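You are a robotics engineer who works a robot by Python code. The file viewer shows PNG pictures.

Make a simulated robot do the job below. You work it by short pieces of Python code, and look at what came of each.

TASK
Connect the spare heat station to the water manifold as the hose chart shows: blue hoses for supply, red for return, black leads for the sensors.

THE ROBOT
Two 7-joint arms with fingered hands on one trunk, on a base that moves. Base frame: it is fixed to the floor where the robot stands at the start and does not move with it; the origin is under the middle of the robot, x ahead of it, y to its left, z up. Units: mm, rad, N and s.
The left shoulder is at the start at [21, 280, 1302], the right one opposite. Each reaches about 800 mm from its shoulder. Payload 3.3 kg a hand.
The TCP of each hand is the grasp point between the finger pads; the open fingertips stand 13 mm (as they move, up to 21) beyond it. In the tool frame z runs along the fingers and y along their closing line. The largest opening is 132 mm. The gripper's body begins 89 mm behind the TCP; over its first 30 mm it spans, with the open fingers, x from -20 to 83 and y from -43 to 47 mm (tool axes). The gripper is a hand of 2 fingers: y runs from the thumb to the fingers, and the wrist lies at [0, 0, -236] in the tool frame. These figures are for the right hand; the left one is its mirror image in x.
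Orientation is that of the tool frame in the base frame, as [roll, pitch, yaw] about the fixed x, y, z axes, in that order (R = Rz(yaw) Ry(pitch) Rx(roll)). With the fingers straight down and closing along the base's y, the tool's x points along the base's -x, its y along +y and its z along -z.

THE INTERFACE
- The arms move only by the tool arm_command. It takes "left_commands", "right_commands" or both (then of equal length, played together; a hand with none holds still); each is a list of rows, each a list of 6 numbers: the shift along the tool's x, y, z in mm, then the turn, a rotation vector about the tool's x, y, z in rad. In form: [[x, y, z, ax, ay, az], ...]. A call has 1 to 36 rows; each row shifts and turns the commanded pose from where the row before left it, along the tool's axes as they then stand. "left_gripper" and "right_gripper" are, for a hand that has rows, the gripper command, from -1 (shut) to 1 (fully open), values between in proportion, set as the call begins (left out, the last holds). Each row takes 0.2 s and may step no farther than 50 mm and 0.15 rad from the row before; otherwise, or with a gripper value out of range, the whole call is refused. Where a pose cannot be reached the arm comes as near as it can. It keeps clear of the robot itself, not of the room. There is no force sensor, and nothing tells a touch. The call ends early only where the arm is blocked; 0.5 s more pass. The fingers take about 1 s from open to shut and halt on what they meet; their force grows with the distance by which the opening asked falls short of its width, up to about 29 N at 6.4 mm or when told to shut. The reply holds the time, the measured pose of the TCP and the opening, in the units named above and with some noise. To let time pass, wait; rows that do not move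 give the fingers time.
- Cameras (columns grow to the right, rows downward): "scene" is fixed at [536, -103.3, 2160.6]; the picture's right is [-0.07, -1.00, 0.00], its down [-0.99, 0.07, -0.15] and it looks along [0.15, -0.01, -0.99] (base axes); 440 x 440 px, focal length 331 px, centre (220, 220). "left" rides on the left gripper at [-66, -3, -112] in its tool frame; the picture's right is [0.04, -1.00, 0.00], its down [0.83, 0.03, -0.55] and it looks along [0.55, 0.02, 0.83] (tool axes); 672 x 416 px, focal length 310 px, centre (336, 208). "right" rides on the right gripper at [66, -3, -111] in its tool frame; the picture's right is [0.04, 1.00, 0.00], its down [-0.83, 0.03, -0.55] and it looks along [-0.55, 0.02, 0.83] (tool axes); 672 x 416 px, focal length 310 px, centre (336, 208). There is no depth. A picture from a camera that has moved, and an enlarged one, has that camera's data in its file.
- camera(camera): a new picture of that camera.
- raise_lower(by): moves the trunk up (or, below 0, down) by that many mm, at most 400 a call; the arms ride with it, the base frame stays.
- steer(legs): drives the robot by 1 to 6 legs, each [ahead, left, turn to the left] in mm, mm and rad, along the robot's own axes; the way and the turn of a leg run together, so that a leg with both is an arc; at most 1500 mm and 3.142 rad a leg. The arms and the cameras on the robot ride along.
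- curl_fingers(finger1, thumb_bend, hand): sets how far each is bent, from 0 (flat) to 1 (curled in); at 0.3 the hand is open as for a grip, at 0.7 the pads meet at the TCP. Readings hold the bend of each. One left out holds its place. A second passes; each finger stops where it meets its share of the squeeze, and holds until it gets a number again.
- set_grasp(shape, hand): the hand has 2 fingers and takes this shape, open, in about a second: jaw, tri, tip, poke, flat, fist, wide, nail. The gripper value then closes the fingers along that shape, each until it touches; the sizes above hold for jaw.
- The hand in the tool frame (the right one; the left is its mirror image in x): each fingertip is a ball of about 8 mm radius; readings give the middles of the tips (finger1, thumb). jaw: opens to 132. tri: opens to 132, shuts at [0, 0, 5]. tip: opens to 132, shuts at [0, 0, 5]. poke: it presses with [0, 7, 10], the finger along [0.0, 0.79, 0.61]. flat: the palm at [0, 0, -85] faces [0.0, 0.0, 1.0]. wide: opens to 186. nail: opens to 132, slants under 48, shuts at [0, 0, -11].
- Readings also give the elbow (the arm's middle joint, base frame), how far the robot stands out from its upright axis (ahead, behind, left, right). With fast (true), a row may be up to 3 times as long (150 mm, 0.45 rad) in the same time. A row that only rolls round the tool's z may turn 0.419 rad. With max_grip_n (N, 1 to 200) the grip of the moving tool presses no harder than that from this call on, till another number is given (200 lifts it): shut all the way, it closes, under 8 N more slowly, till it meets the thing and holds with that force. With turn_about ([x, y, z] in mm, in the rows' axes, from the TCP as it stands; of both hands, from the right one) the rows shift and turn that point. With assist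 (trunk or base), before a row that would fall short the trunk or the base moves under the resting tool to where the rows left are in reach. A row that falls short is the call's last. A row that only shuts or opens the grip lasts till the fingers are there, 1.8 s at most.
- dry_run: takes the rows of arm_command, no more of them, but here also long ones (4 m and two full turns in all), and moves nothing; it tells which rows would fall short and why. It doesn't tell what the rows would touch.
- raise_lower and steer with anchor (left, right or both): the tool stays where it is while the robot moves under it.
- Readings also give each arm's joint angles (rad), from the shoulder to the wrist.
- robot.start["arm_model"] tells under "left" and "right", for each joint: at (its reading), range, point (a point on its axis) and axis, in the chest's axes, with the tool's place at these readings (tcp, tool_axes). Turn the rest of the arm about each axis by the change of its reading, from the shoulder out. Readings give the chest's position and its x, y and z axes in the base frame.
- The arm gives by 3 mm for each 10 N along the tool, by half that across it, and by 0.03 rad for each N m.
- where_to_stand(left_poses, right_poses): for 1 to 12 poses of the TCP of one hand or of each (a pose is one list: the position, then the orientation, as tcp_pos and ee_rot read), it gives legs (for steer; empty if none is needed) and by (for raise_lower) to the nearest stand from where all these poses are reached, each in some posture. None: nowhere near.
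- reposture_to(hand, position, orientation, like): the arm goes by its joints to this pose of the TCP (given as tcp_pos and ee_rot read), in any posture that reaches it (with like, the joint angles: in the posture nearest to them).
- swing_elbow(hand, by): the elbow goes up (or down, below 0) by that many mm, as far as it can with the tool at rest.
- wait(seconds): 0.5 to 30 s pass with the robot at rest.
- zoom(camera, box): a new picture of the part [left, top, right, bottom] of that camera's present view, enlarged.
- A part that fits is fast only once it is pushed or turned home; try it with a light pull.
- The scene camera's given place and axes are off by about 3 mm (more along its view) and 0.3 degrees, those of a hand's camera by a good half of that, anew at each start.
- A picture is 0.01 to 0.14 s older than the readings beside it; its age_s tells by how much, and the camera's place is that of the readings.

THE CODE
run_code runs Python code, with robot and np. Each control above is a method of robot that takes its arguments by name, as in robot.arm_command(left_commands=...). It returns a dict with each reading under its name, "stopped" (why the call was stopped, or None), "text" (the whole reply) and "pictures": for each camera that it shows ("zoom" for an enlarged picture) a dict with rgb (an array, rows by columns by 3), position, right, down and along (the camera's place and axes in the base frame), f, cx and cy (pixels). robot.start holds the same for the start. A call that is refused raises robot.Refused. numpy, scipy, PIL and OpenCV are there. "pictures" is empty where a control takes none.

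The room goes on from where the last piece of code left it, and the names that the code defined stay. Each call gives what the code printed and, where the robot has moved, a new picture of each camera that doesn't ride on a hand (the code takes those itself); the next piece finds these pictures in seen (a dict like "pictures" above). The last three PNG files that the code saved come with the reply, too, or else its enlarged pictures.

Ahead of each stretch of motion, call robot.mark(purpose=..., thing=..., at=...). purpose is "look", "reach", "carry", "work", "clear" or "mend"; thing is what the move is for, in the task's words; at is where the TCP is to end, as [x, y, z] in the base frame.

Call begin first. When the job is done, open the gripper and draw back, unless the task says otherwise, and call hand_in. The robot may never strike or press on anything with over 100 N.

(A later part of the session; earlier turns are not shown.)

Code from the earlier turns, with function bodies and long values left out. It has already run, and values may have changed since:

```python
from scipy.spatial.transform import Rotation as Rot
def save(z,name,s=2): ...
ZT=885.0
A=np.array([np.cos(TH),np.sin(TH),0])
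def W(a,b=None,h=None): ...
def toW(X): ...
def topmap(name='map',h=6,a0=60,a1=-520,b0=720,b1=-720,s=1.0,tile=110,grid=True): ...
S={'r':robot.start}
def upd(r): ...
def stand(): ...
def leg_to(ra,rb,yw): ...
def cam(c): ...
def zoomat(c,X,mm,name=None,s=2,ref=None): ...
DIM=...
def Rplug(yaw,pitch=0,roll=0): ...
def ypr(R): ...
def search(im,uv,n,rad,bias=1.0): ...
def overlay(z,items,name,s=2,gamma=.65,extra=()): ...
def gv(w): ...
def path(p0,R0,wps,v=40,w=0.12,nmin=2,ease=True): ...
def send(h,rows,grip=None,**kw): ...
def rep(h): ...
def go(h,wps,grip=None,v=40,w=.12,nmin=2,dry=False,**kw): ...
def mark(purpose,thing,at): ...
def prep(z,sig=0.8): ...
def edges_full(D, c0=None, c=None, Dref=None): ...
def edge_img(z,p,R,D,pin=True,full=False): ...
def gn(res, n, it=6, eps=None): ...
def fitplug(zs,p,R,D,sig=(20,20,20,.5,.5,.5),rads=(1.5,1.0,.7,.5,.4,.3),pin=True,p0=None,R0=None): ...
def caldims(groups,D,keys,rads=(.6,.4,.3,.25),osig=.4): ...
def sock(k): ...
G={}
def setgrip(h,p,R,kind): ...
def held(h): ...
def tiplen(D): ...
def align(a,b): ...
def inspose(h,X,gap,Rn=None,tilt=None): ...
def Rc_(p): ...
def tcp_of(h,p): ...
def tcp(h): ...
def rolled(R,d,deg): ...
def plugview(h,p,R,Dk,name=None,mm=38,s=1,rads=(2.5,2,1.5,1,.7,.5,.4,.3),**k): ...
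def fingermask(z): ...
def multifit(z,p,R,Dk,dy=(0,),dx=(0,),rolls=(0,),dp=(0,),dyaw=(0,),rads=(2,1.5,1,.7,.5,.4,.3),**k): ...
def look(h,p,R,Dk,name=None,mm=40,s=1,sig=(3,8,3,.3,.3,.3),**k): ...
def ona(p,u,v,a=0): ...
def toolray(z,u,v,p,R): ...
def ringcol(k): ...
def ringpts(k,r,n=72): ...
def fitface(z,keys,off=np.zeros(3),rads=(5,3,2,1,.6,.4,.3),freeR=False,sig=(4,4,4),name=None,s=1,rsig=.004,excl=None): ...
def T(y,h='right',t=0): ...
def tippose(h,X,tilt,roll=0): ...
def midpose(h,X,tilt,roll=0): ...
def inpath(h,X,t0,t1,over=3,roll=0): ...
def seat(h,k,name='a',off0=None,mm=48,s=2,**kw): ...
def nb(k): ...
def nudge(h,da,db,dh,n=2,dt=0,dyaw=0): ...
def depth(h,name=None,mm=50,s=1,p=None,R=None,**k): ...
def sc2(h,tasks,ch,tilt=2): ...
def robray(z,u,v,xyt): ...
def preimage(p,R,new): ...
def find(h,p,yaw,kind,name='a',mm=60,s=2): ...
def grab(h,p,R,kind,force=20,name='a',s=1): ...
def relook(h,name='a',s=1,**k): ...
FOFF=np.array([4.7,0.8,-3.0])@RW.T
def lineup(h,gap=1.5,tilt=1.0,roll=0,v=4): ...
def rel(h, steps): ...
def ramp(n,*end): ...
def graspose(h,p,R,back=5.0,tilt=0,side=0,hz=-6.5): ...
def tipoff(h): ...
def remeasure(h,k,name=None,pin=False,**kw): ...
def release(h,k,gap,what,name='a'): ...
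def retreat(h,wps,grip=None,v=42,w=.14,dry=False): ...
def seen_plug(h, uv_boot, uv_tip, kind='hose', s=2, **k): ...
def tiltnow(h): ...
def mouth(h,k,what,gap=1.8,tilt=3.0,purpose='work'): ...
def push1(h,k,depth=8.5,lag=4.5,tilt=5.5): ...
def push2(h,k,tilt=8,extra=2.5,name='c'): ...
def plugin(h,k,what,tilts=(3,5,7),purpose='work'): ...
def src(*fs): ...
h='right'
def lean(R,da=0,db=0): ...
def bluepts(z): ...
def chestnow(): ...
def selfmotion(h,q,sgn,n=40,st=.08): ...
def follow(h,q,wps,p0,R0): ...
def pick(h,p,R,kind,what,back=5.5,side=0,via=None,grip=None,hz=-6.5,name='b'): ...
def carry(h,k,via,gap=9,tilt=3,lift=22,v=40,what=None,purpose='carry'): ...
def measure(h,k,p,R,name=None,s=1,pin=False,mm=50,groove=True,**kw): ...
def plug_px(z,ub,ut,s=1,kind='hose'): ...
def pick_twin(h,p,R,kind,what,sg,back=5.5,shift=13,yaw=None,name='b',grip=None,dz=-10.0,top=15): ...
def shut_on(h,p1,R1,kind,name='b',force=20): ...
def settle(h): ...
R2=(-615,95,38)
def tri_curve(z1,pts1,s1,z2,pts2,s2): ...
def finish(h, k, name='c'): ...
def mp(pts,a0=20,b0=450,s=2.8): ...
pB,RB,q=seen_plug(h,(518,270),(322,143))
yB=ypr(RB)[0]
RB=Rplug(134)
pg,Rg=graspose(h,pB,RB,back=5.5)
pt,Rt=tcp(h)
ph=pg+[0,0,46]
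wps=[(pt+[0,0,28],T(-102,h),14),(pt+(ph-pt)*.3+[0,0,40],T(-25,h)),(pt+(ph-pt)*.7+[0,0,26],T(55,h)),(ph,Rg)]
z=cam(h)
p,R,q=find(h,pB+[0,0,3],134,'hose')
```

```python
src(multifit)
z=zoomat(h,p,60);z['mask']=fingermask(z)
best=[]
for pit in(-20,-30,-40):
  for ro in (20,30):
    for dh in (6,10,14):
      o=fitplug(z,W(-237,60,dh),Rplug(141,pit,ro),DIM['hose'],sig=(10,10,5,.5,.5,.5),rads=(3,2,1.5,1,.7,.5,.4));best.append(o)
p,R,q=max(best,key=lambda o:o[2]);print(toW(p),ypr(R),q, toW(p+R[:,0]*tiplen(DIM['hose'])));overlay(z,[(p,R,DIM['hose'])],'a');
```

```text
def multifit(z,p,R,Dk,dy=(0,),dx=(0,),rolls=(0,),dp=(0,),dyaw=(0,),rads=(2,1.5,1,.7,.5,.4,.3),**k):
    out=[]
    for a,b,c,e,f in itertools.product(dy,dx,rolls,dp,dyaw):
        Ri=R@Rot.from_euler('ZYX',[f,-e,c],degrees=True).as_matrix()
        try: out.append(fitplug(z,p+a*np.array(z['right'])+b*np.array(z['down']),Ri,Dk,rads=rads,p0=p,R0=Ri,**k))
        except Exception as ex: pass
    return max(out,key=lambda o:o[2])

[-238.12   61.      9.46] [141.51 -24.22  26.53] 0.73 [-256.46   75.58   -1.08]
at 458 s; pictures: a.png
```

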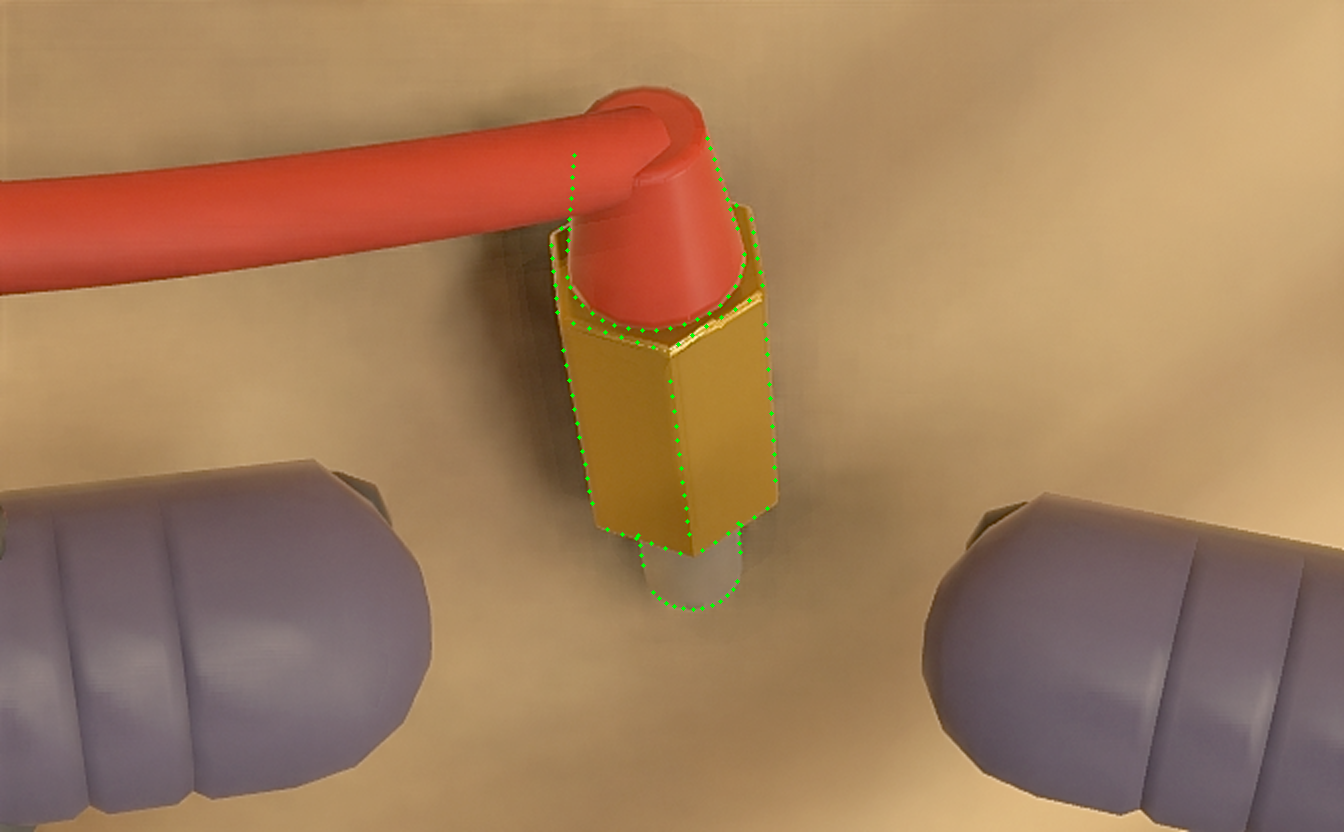

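```python
def pick_t(h,p,R,kind,what,back=5.5,dz=-10.0,tilt=None,name='b',grip=None):
    y=ypr(R);Rg=T(y[0],h,y[1]*.9 if tilt is None else tilt);c=p+R@[-back,0,0];pg=c-Rg@[0,-.5,dz];mark('reach',what,pg)
    go(h,[(pg-Rg[:,2]*15,Rg,20),(pg,Rg,8)],grip=grip)
    p,R,q=look(h,p,R,DIM[kind],name,mm=48,dy=(-1.5,1.5));pt,Rt=tcp(h);l=Rt.T@(p-pt);S['pre']=(p,R)
    if l[2]>-7.0 or (pt-pg)[2]>3 or abs(l[1])>5:
        print('CHECK height');return None
    return grab(h,p,R,kind,name=name,s=1)
o=pick_t(h,p,R,'hose','red hose CAPACITOR OUT - R3')
print(np.round(Rot.from_matrix((T(0,h).T@Rplug(0)).T@G[h]['R']).as_euler('ZYX',degrees=True),1))
```

```text
rows 7 err [-0.51 -1.02  0.33] [ 0.18 -0.05 -0.33]
right tcpW [-232.11   54.15    2.76] w 25.7 q [ 0.75  1.12 -1.9   2.1  -0.98 -1.11 -0.88] t 459.8
plug [-238.     60.78    8.82] [140.99 -25.14  25.2 ] q 0.5 in tool [-5.88 -1.5  -8.86]
plug [-237.54   59.23    8.58] [142.06 -25.5   18.74] q 0.49 in tool [-4.87 -0.58 -8.07]
right tcpW [-232.05   54.09    2.88] w 9.0 q [ 0.75  1.12 -1.9   2.1  -0.98 -1.11 -0.88] t 461.3
[ 0.9  3.8 18.6]
at 461 s; pictures: scene, b.png
```

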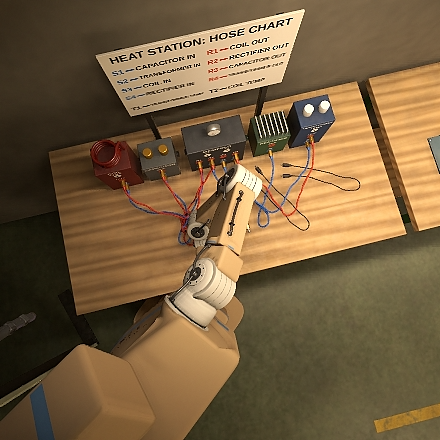

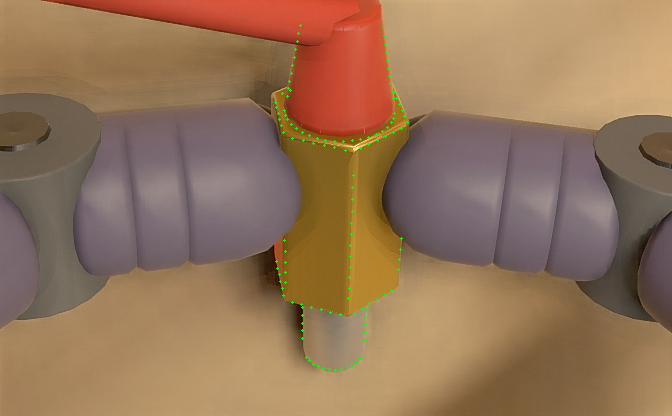

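```python
what='red hose CAPACITOR OUT - R3'
pt,Rt=tcp(h)
wps=[(pt+[0,0,22],Rt,12),(W(-212,70,85),T(128,h,-5),30),(W(-192,72,118),T(85,h,6)),(W(-165,55,120),T(35,h,6)),(W(-135,28,112),T(5,h,3))]
r=go(h,wps,w=.14,dry=True)
if 'every row' in r['text']:
    mark('carry',what,sock('R3')+FOFF-A*16)
    go(h,wps,w=.14);save(cam(h),'a',2);_=topmap('m',0,60,-400,480,-300,1.5)
```

```text
22 every row is in reach
right fingertips at the last pose, as now bent (base frame): [[801.0, -103.0, 1008.0], [808.0, -126.0, 1008.0]]
rows 22 err [ 1.3   2.8  -0.15] [-0.03  0.03  0.22]
right tcpW [-133.7    30.8   111.85] w 7.0 q [ 0.99  1.68 -1.56  2.03 -1.   -0.23  0.86] t 466.2
at 466 s; pictures: scene, a.png, m.png
```

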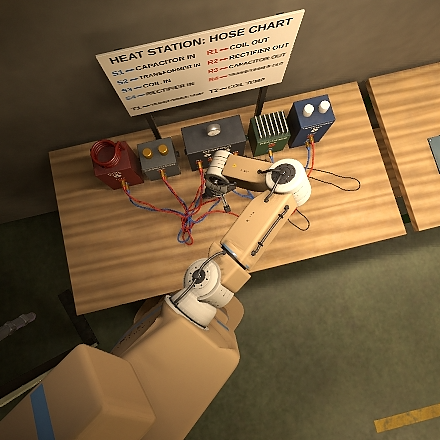

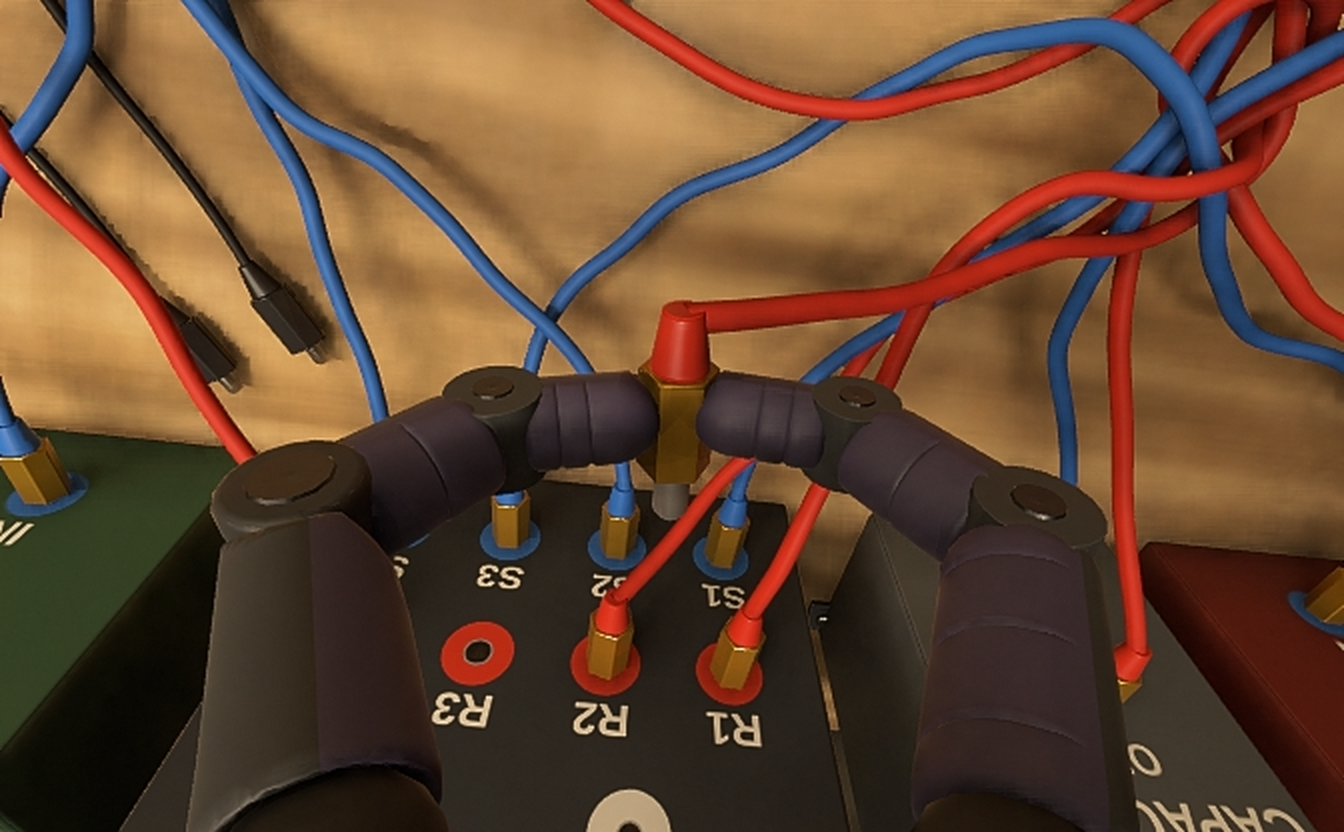

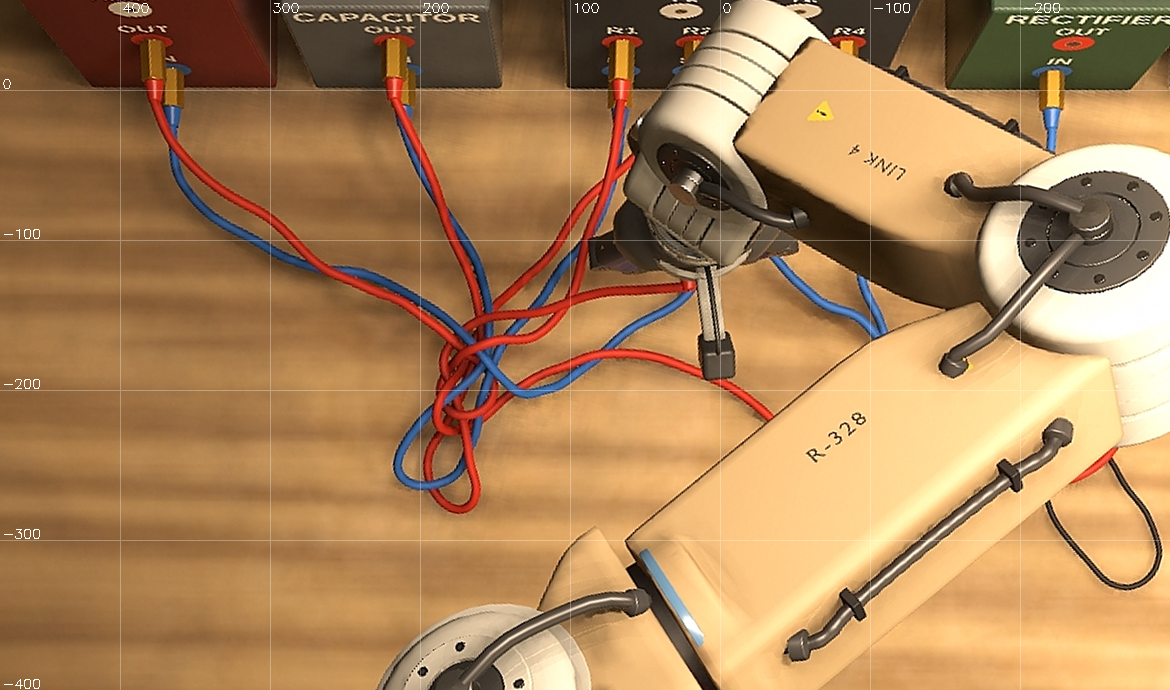

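```python
p,R,q=relook(h,None,rolls=(0,-15,15),dyaw=(-4,4),dp=(0,),dx=(-1,1))
o=carry(h,'R3',[],tilt=2,lift=0,what=what)
save(cam(h),'b',2);_=topmap('m',0,60,-400,480,-300,1.5)
```

```text
plug [-129.71   32.16  118.67] [ 4.37  1.66 -2.55] q 0.63 in tool [-4.45  0.98 -6.6 ]
fingers [[0.2, 11.3, -11.5], [-0.3, -10.9, -12.5]]
7 every row is in reach
right fingertips at the last pose, as now bent (base frame): [[910.0, -139.0, 980.0], [914.0, -160.0, 982.0]]
rows 7 err [-1.56 -0.01  0.03] [ 0.27  0.08 -0.07]
right tcpW [-35.76 -23.19  84.38] w 7.0 q [ 0.97  1.5  -1.52  1.37 -0.99  0.04  0.56] t 468.0
plug [-32.22 -22.29  91.31] [-1.65 -0.81 -1.12] q 0.58 in tool [-3.77  0.94 -6.8 ]
fingers [[0.3, 11.0, -9.9], [-0.3, -10.9, -12.5]]
face R3 off [ 3.74  0.09 -3.79] rot [ 0.47 -0.03  0.3 ] Ro 12.6 n 217 inl 0.98
plug [-32.07 -22.29  91.13] [-1.62 -0.67 -1.26] q 0.56 in tool [-3.92  0.93 -6.61]
>> tip-hole [-9.89 -0.1  -0.71] ypr [-1.62 -0.67 -1.26] hexfront [-23.53   0.29  -0.54] gap(on axis) 23.99 x in tool -4.13
at 468 s; pictures: scene, a.png, b.png, m.png
```

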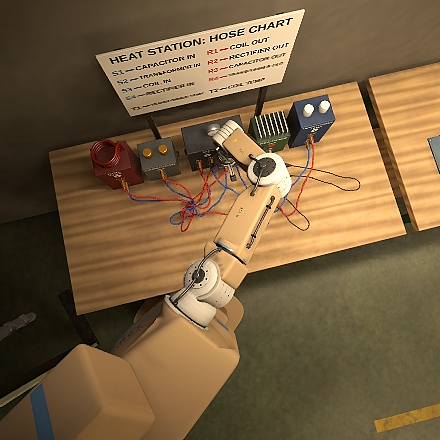

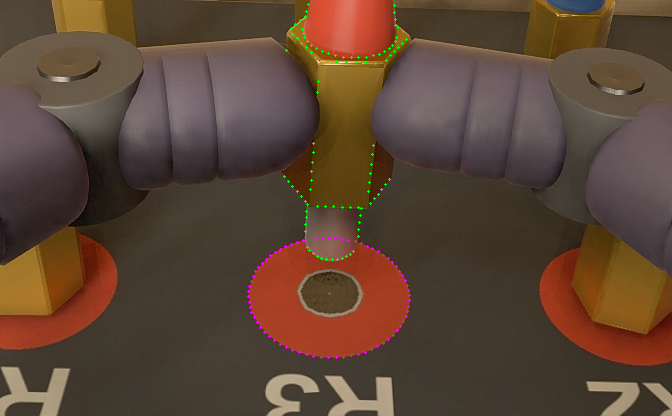

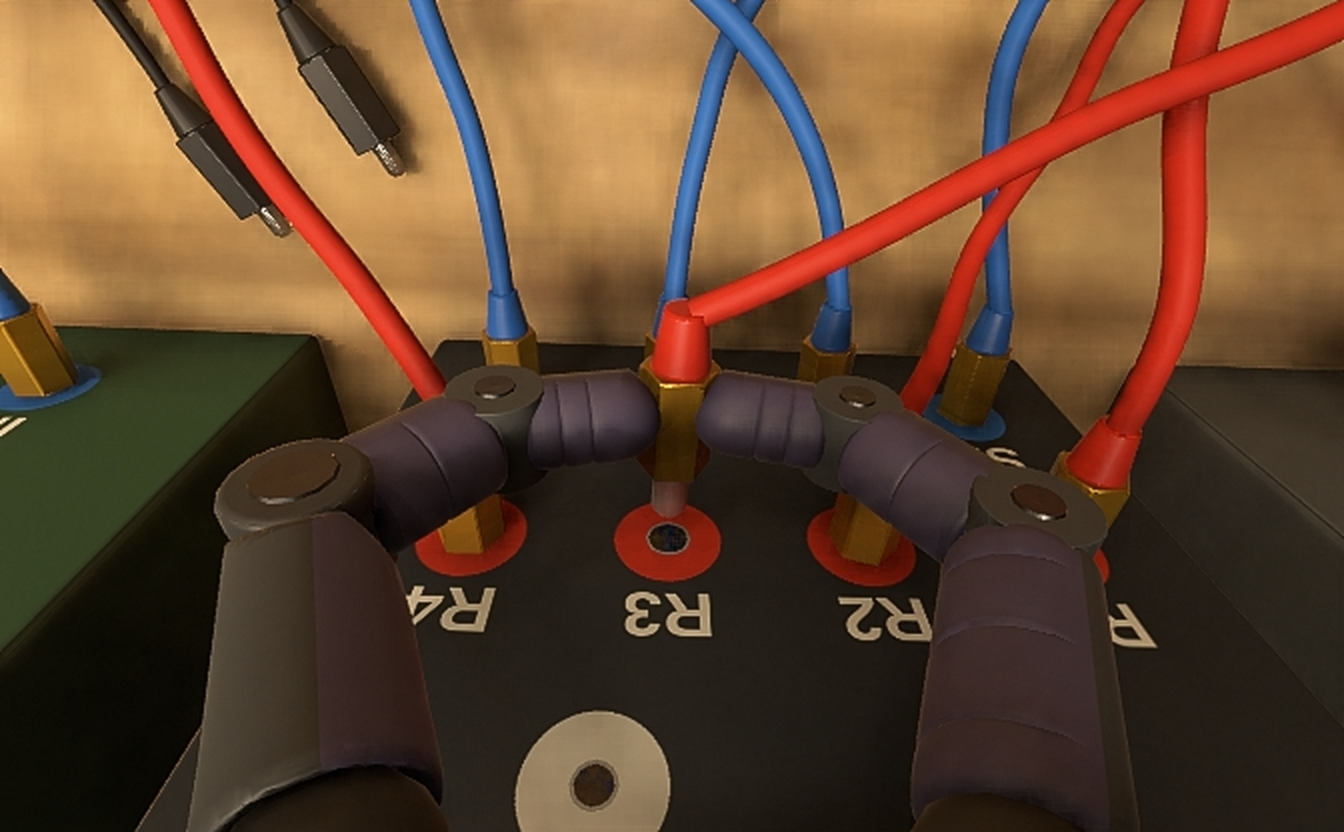

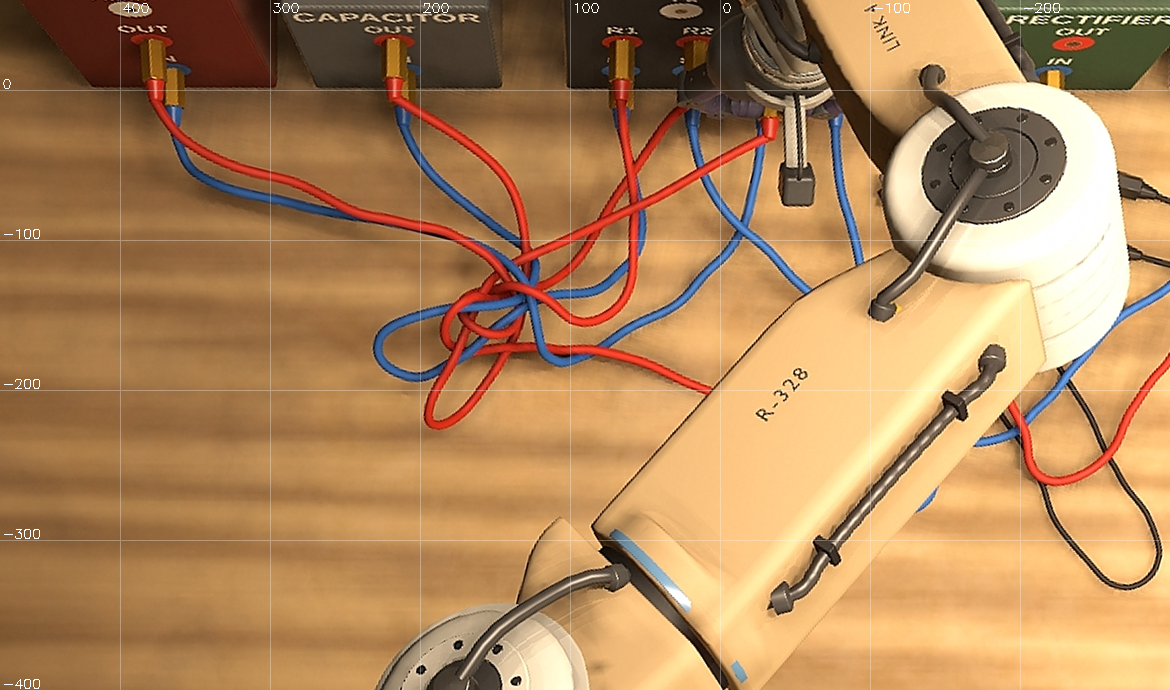

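```python
ok=plugin(h,'R3',what,tilts=(2.5,4,5));print(ok)
```

```text
face R3 off [ 3.08  0.8  -3.31] rot [0.5  0.02 0.24] Ro 12.6 n 201 inl 0.93
plug [-24.44 -22.29  92.63] [-0.17 -0.53 -1.24] q 0.6 in tool [-3.47  0.96 -7.19]
>> tip-hole [-1.46 -0.13  0.2 ] ypr [-0.17 -0.53 -1.24] hexfront [-15.11  -0.09   0.33] gap(on axis) 14.83 x in tool -3.82
tilt 2.5
face R3 off [ 3.47 -0.02 -2.81] rot [ 0.3  -0.14  0.14] Ro 12.6 n 239 inl 0.85
plug [-14.15 -22.97  92.21] [ 0.38  0.48 -1.88] q 0.59 in tool [-3.25  0.88 -7.47]
>> tip-hole [ 8.44  0.26 -0.25] ypr [ 0.38  0.48 -1.88] hexfront [-5.21  0.17 -0.36] gap(on axis) 5.53 x in tool -3.57
lag 4.6 tilt 3.7
face R3 off [ 4.27  0.63 -3.78] rot [ 0.35 -0.01  0.07] Ro 12.6 n 225 inl 0.92
plug [ -8.02 -22.13  91.42] [-0.03  0.06 -1.34] q 0.58 in tool [-2.39  1.19 -7.25]
>> tip-hole [13.69  0.25 -0.14] ypr [-0.03  0.06 -1.34] hexfront [ 0.04  0.26 -0.15] gap(on axis) 0.1 x in tool -2.64
lag 7.3 tilt 4.5
right tcpW [ -9.78 -23.4   84.01] w 6.6 q [ 0.98  1.45 -1.51  1.26 -0.98  0.04  0.47] t 471.3
True
at 471 s; pictures: scene, a.png, b.png, c.png
```

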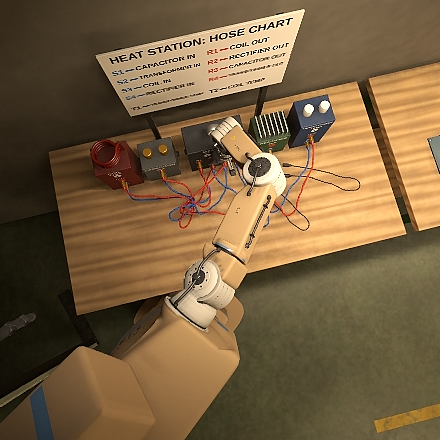

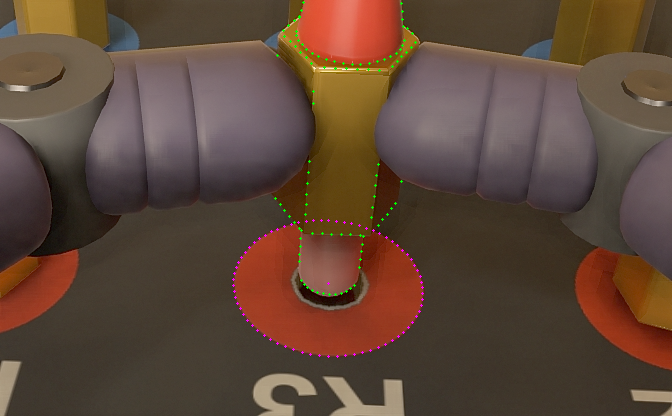

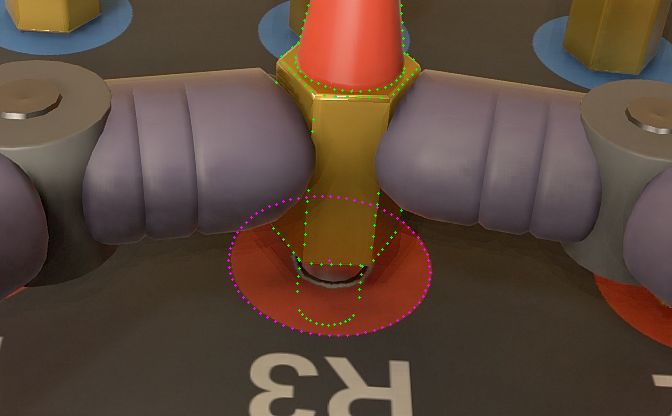

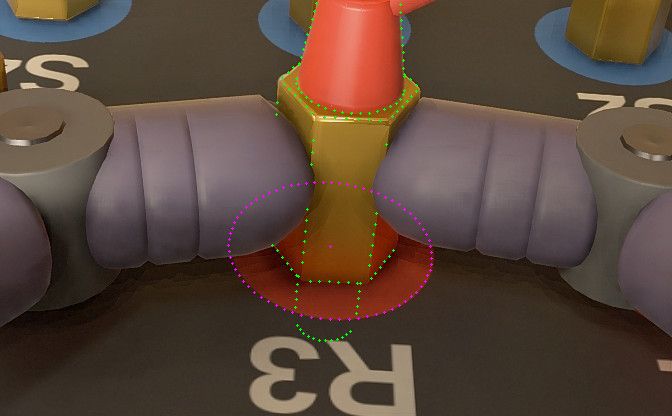

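```python
S['lag']=7.3;release(h,'R3',17,what)
wps=[(W(-70,-25,135),T(8,h,3),35),(W(-160,-35,125),T(65,h)),(W(-225,-42,90),T(125,h)),(W(-252,-45,58),T(178,h))]
r=retreat(h,wps,dry=True)
```

```text
face R3 off [ 4.18  0.55 -4.  ] rot [ 0.13 -0.1   0.06] Ro 12.6 n 231 inl 0.89
plug [ -8.56 -21.46  91.69] [-2.21 -1.58 -3.82] q 0.53 in tool [-2.39  2.29 -5.95]
>> tip-hole [12.94  0.   -0.03] ypr [-2.21 -1.58 -3.82] hexfront [-0.7   0.53  0.35] gap(on axis) 0.38 x in tool -2.39
right tcpW [-10.27 -23.86  85.55] w 16.5 q [ 0.97  1.48 -1.51  1.32 -0.95  0.02  0.5 ] t 473.7
27 every row is in reach
right fingertips at the last pose, as now bent (base frame): [[704.0, -223.0, 952.0], [700.0, -192.0, 955.0]]
at 474 s; pictures: scene, a.png
```

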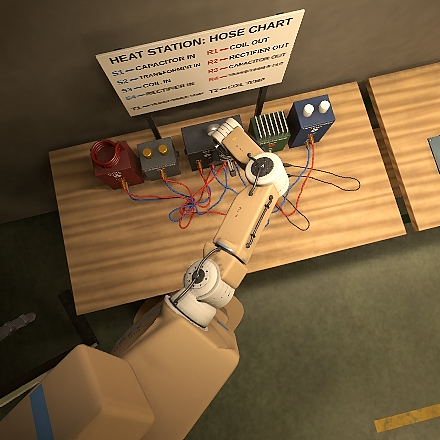

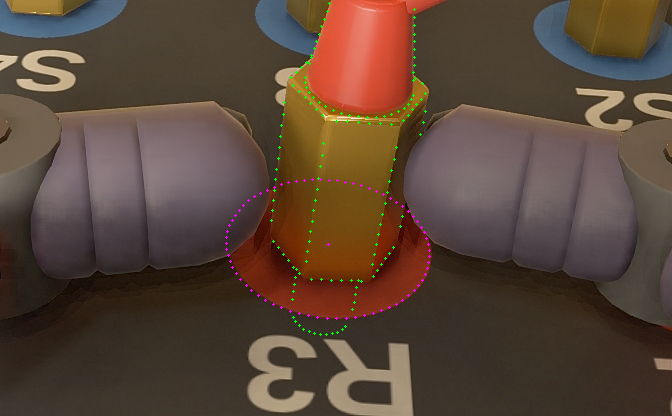

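```python
what='red hose R2 - RECTIFIER OUT'
mark('reach',what,W(-255,-45,-6))
r=retreat(h,wps)
save(cam(h),'a',2);_=topmap('m',0,60,-400,480,-300,1.5)
```

```text
rows 27 err [-0.93  0.92  0.03] [ 0.07  0.28 -0.41]
right tcpW [-252.93  -44.08   58.03] w 18.5 q [ 0.67  1.8  -1.91  2.11 -0.35 -0.33 -2.4 ] t 479.4
at 479 s; pictures: scene, a.png, m.png
```

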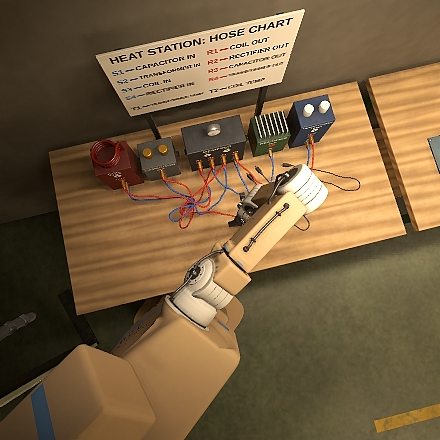

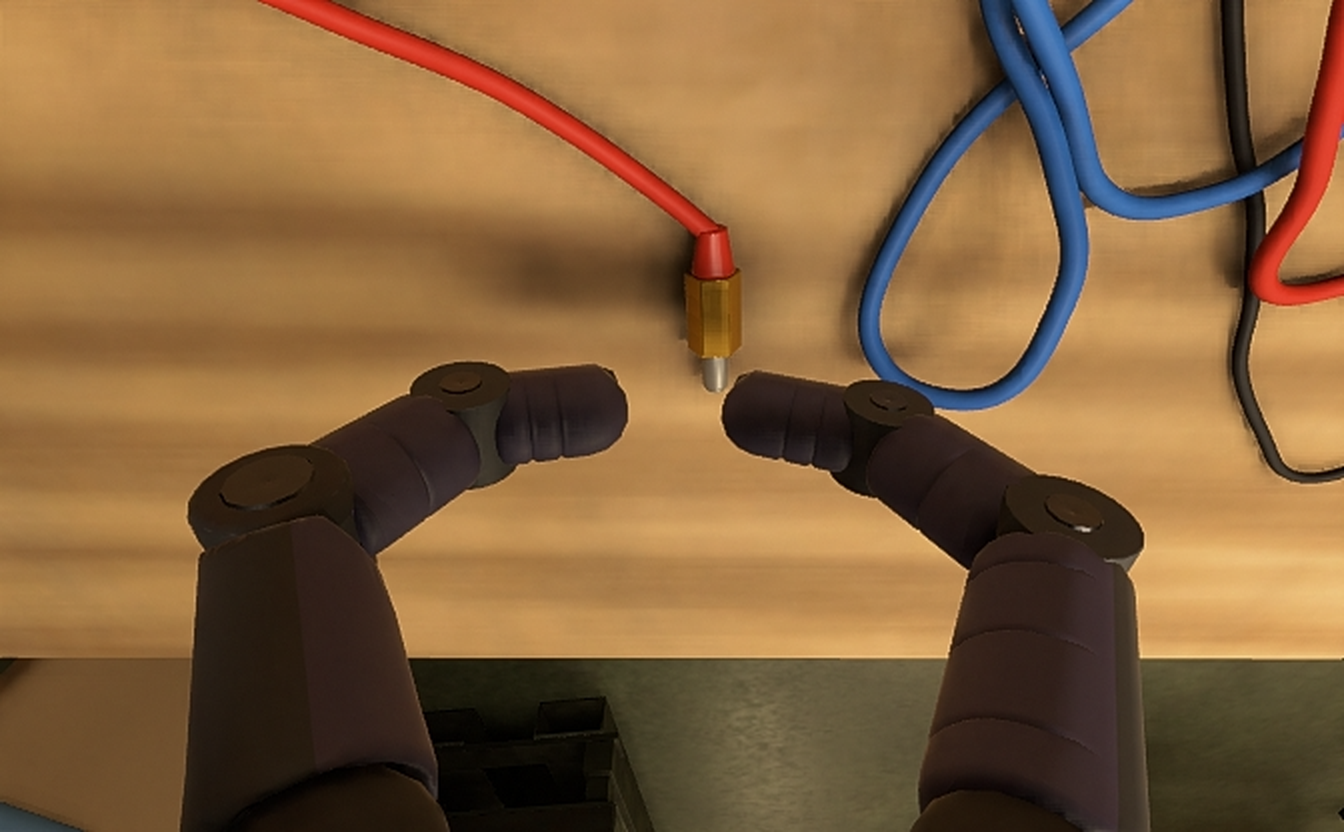

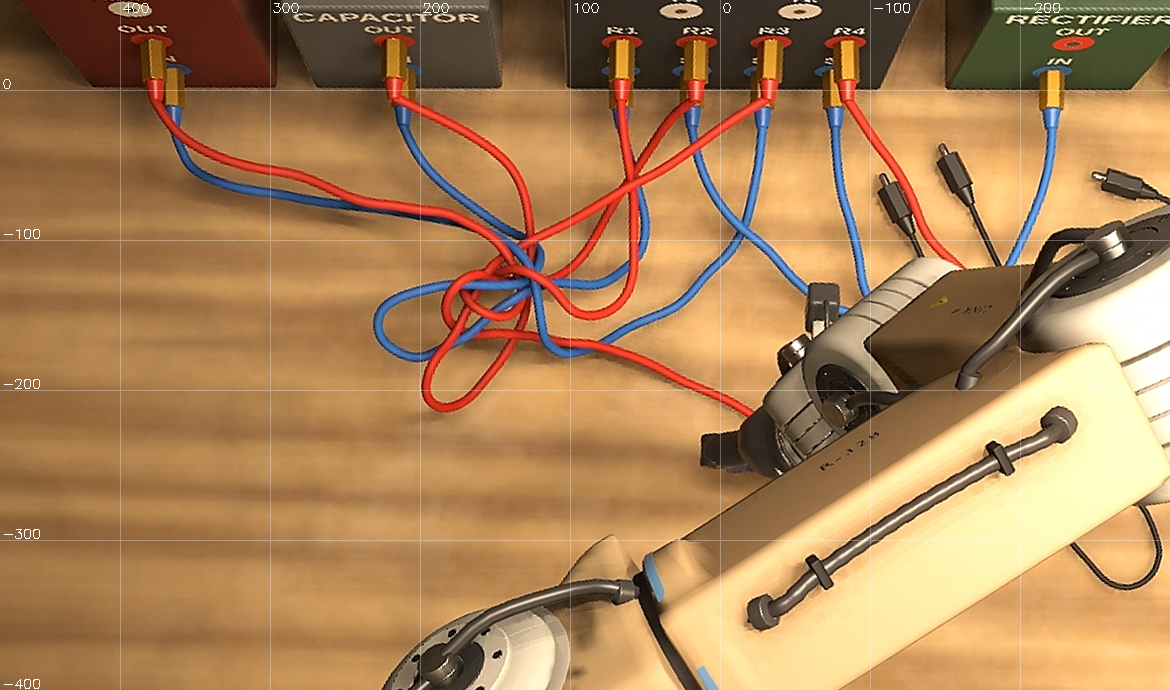

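```python
p,R,q=seen_plug(h,(711,228),(714,390))
if q>.45 and abs(ypr(R)[1])<8:
    o=pick(h,p,R,'hose',what,back=5.5,hz=toW(p)[2]-10.5,grip=26)
```

```text
found [-261.55  -55.94    3.24] [-176.66    0.76   -3.4 ] q 0.6
rows 6 err [ 1.31  0.38 -0.77] [-0.02 -0.38  0.01]
right tcpW [-254.72  -55.74   -8.03] w 23.3 q [ 0.57  1.58 -2.04  1.87 -0.11 -0.3  -2.51] t 481.1
plug [-260.43  -54.85    2.98] [-177.06   -0.28   -0.26] q 0.6 in tool [ -5.58  -1.22 -11.04]
plug [-260.72  -55.2     3.76] [-172.79   -0.36    2.27] q 0.56 in tool [ -4.71  -0.5  -11.68]
right tcpW [-255.92  -55.41   -7.89] w 13.2 q [ 0.57  1.57 -2.04  1.88 -0.1  -0.3  -2.51] t 482.0
at 482 s; pictures: scene, a.png, b.png
```

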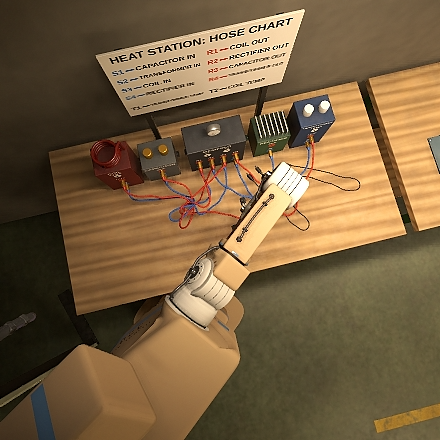

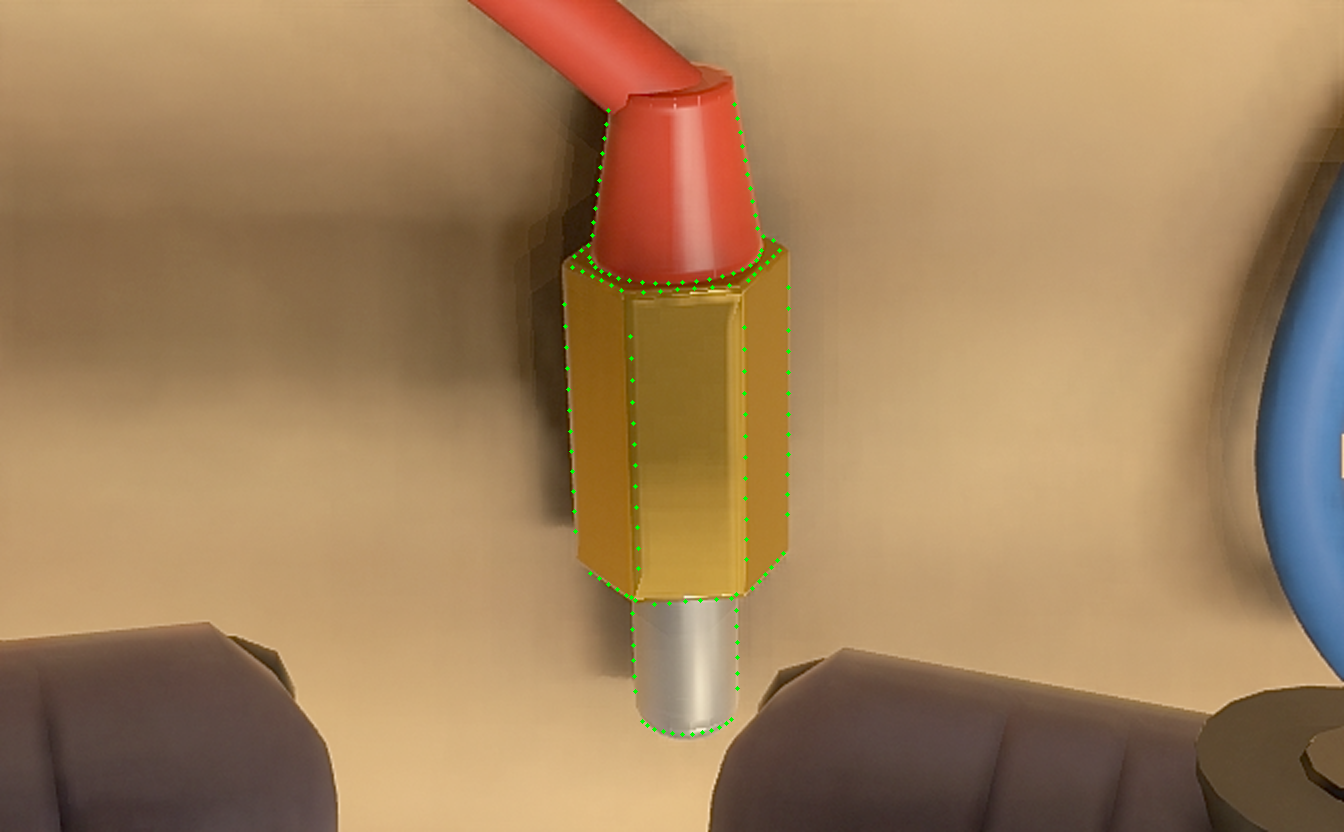

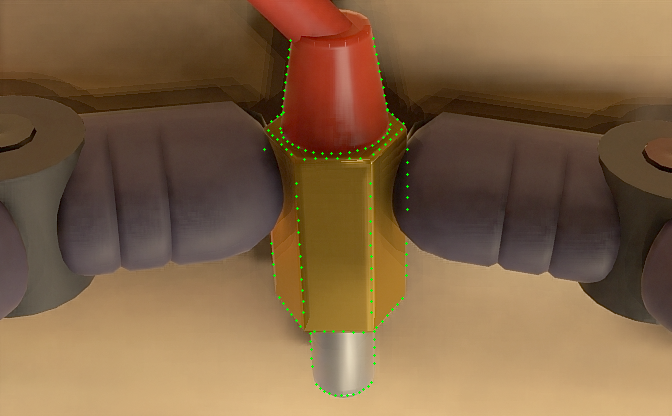

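```python
pt,Rt=tcp(h)
wps=[(pt+[0,0,22],Rt,12),(W(-238,-32,80),T(168,h,0),30),(W(-203,-2,122),T(118,h,5)),(W(-170,10,128),T(58,h,5)),(W(-135,14,122),T(2,h,2))]
r=go(h,wps,w=.14,dry=True)
if 'every row' in r['text']:
    mark('carry',what,sock('recOUT')+FOFF-A*16)
    go(h,wps,w=.14);save(cam(h),'a',2);_=topmap('m',0,60,-400,480,-300,1.5)
    p,R,q=relook(h,None,rolls=(0,-15,15),dyaw=(-4,4),dp=(0,),dx=(-1,1))
print(stand(),leg_to(*R2))
```

```text
27 every row is in reach
right fingertips at the last pose, as now bent (base frame): [[806.0, -118.0, 1018.0], [811.0, -145.0, 1018.0]]
rows 27 err [ 1.9  -0.91 -0.05] [ 0.38  0.12 -0.11]
right tcpW [-133.1    13.09  121.95] w 9.4 q [ 0.91  1.74 -1.46  2.01 -1.01 -0.15  0.87] t 487.9
plug [-127.89   11.71  132.05] [ 3.75  1.12 18.13] q 0.53 in tool [-5.49 -1.49 -9.93]
fingers [[-0.3, 11.2, -12.6], [0.0, -13.4, -12.3]]
(np.float64(-610.3389713222058), np.float64(326.13903489976724), np.float64(38.07115901147606)) [-146.087644454493, -179.17975792612526, -0.0012419590427217297]
at 488 s; pictures: scene, a.png, m.png
```

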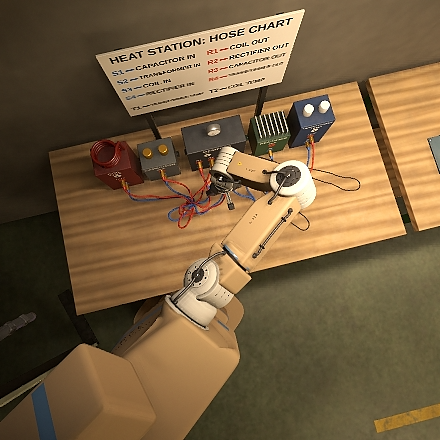

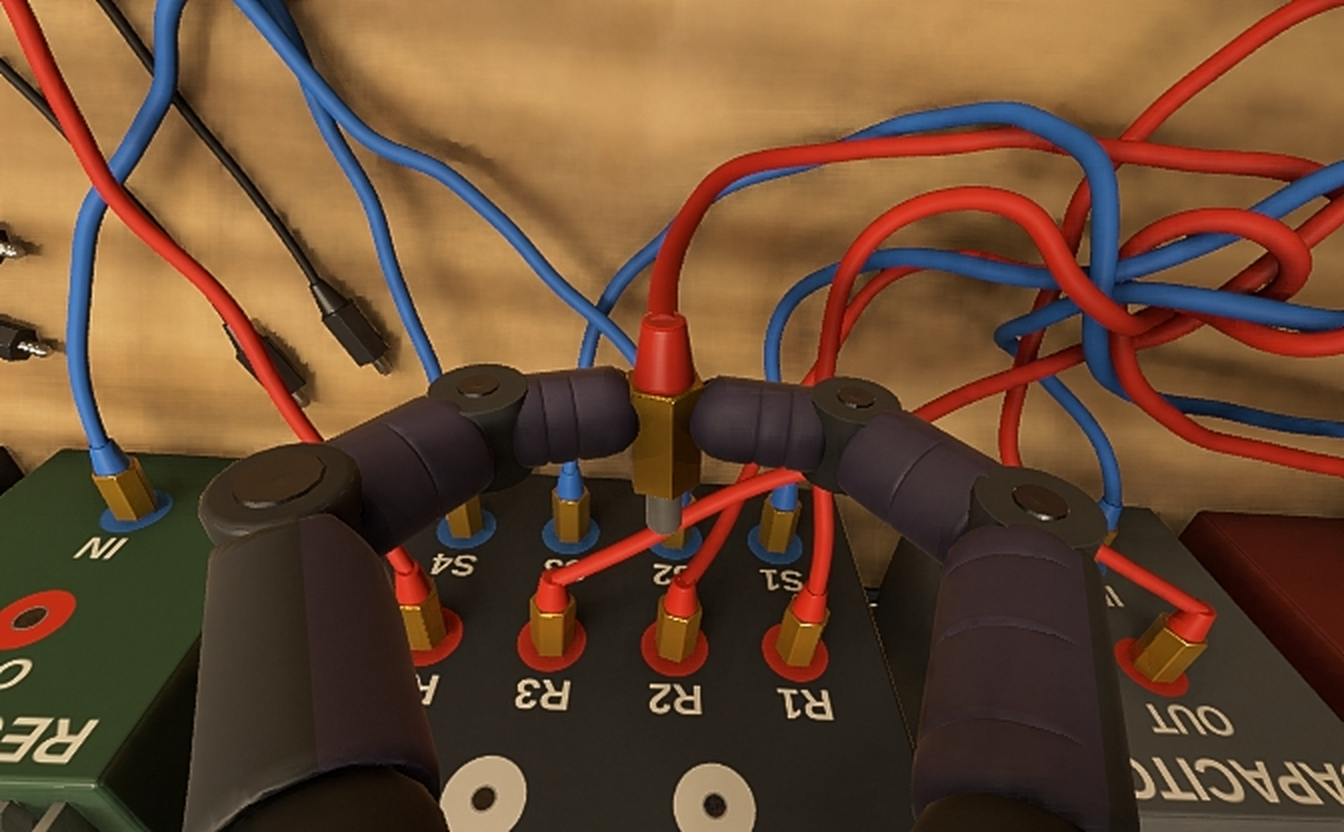

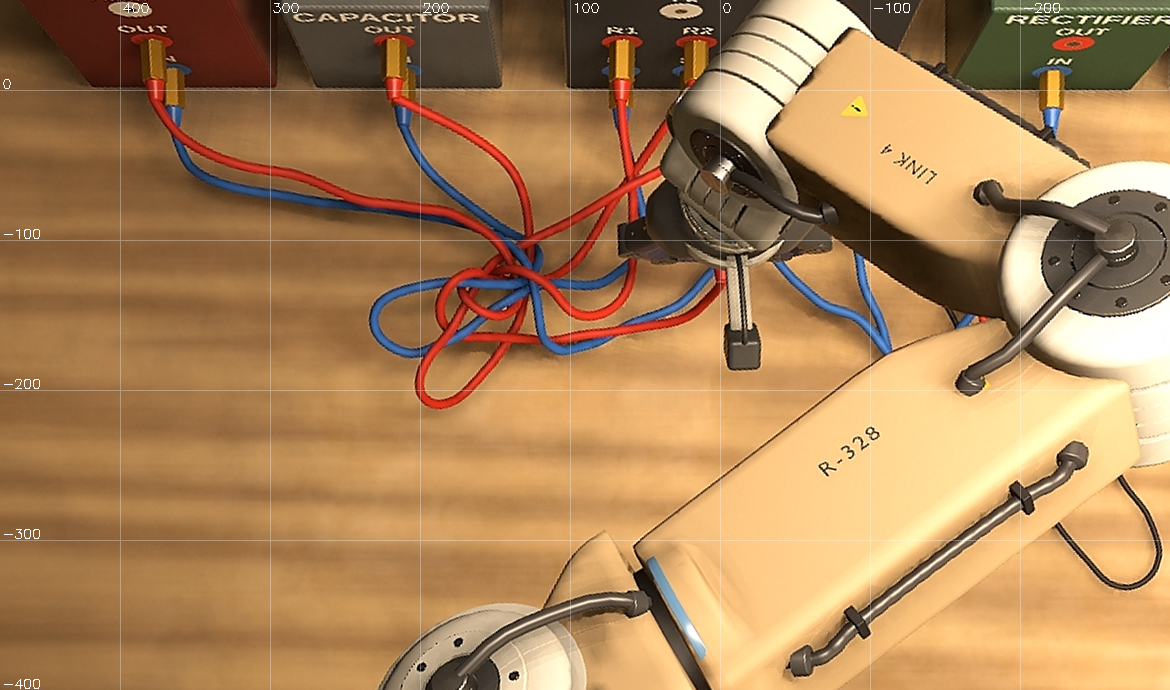

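```python
upd(robot.steer(legs=[leg_to(-613,185,38)]));print(stand());rep(h)
save(cam(h),'a',2);_=topmap('m',0,60,-400,480,-300,1.5)
```

```text
(np.float64(-614.826539703536), np.float64(187.8168684548229), np.float64(37.78468011391065))
right tcpW [-136.47 -128.6   122.34] w 8.8 q [ 0.91  1.74 -1.46  2.01 -1.01 -0.15  0.88] t 490.1
at 490 s; pictures: scene, a.png, m.png
```

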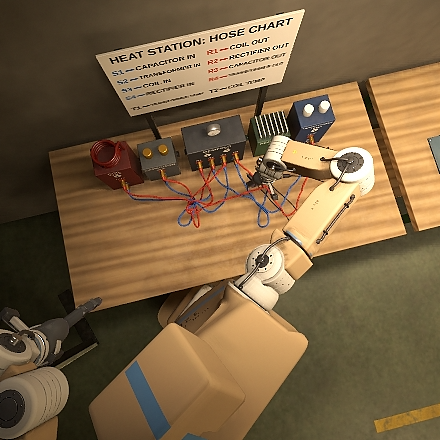

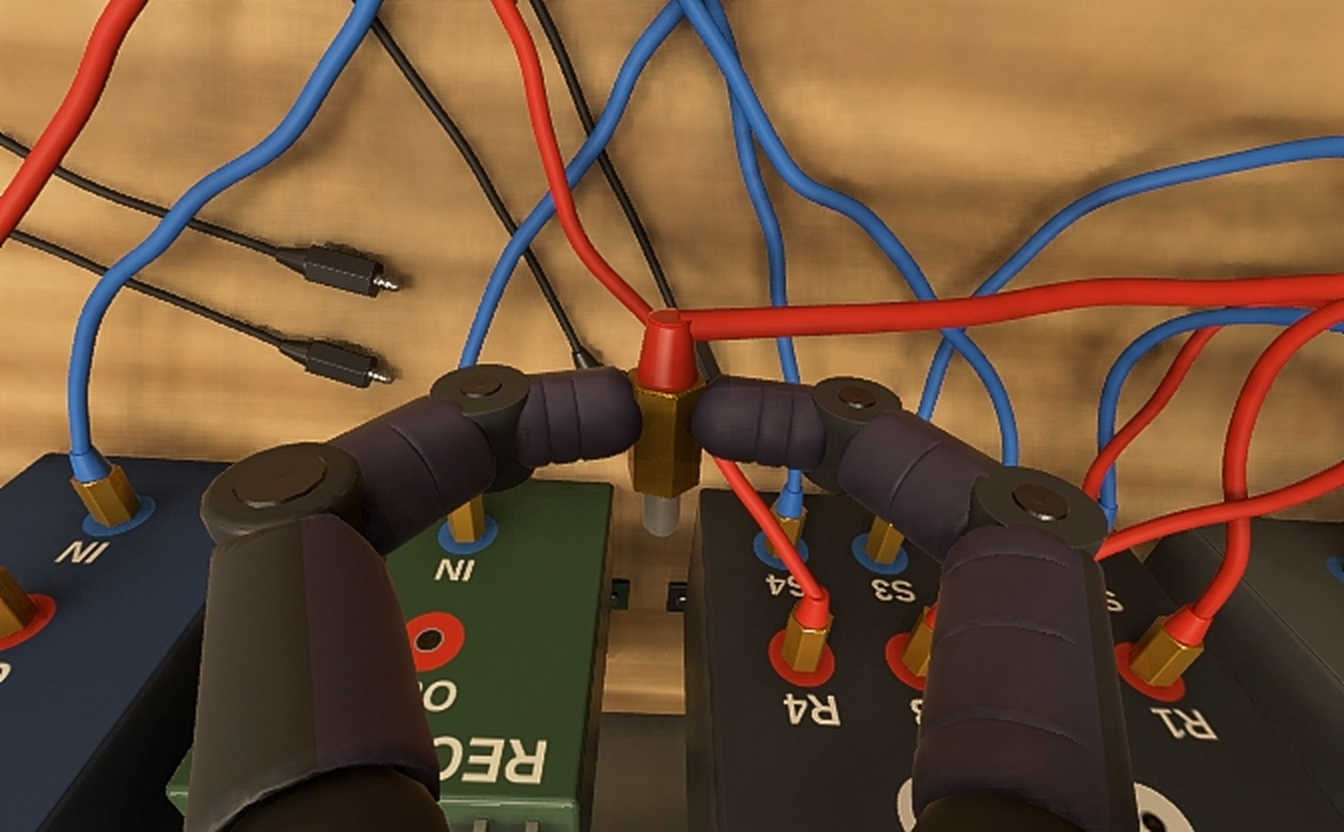

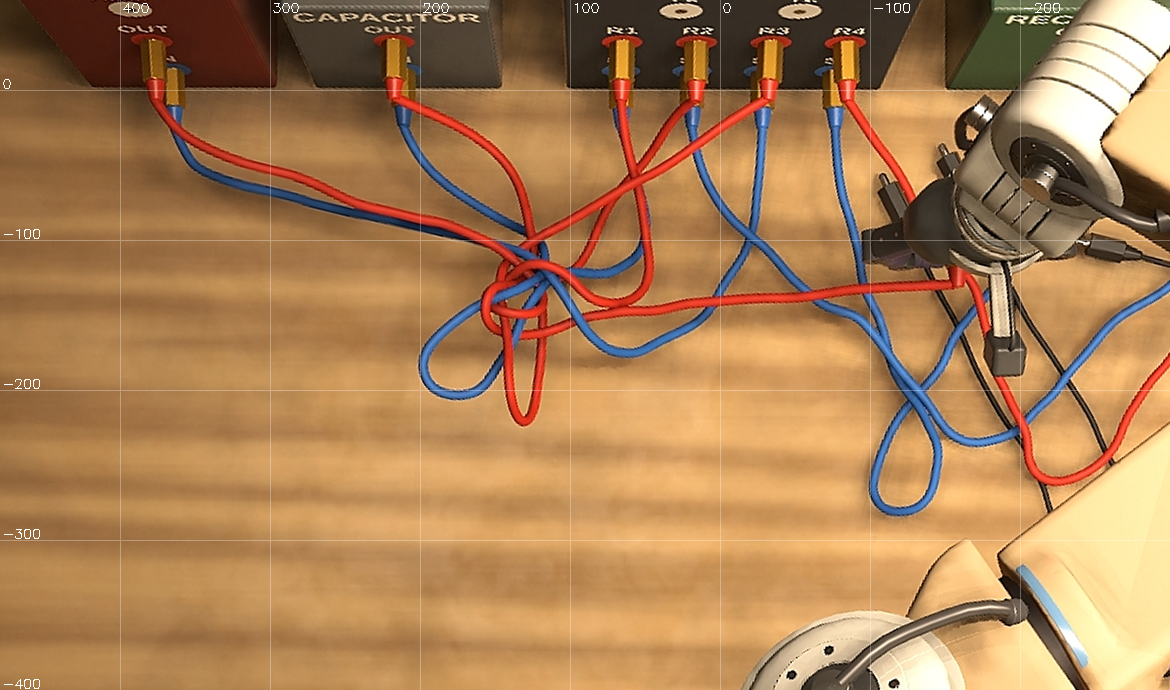

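```python
_=topmap('m',15,-60,-240,230,10,5,74,False)
save(cam('left'),'a',2)
```

```text
at 490 s; pictures: m.png, a.png
```

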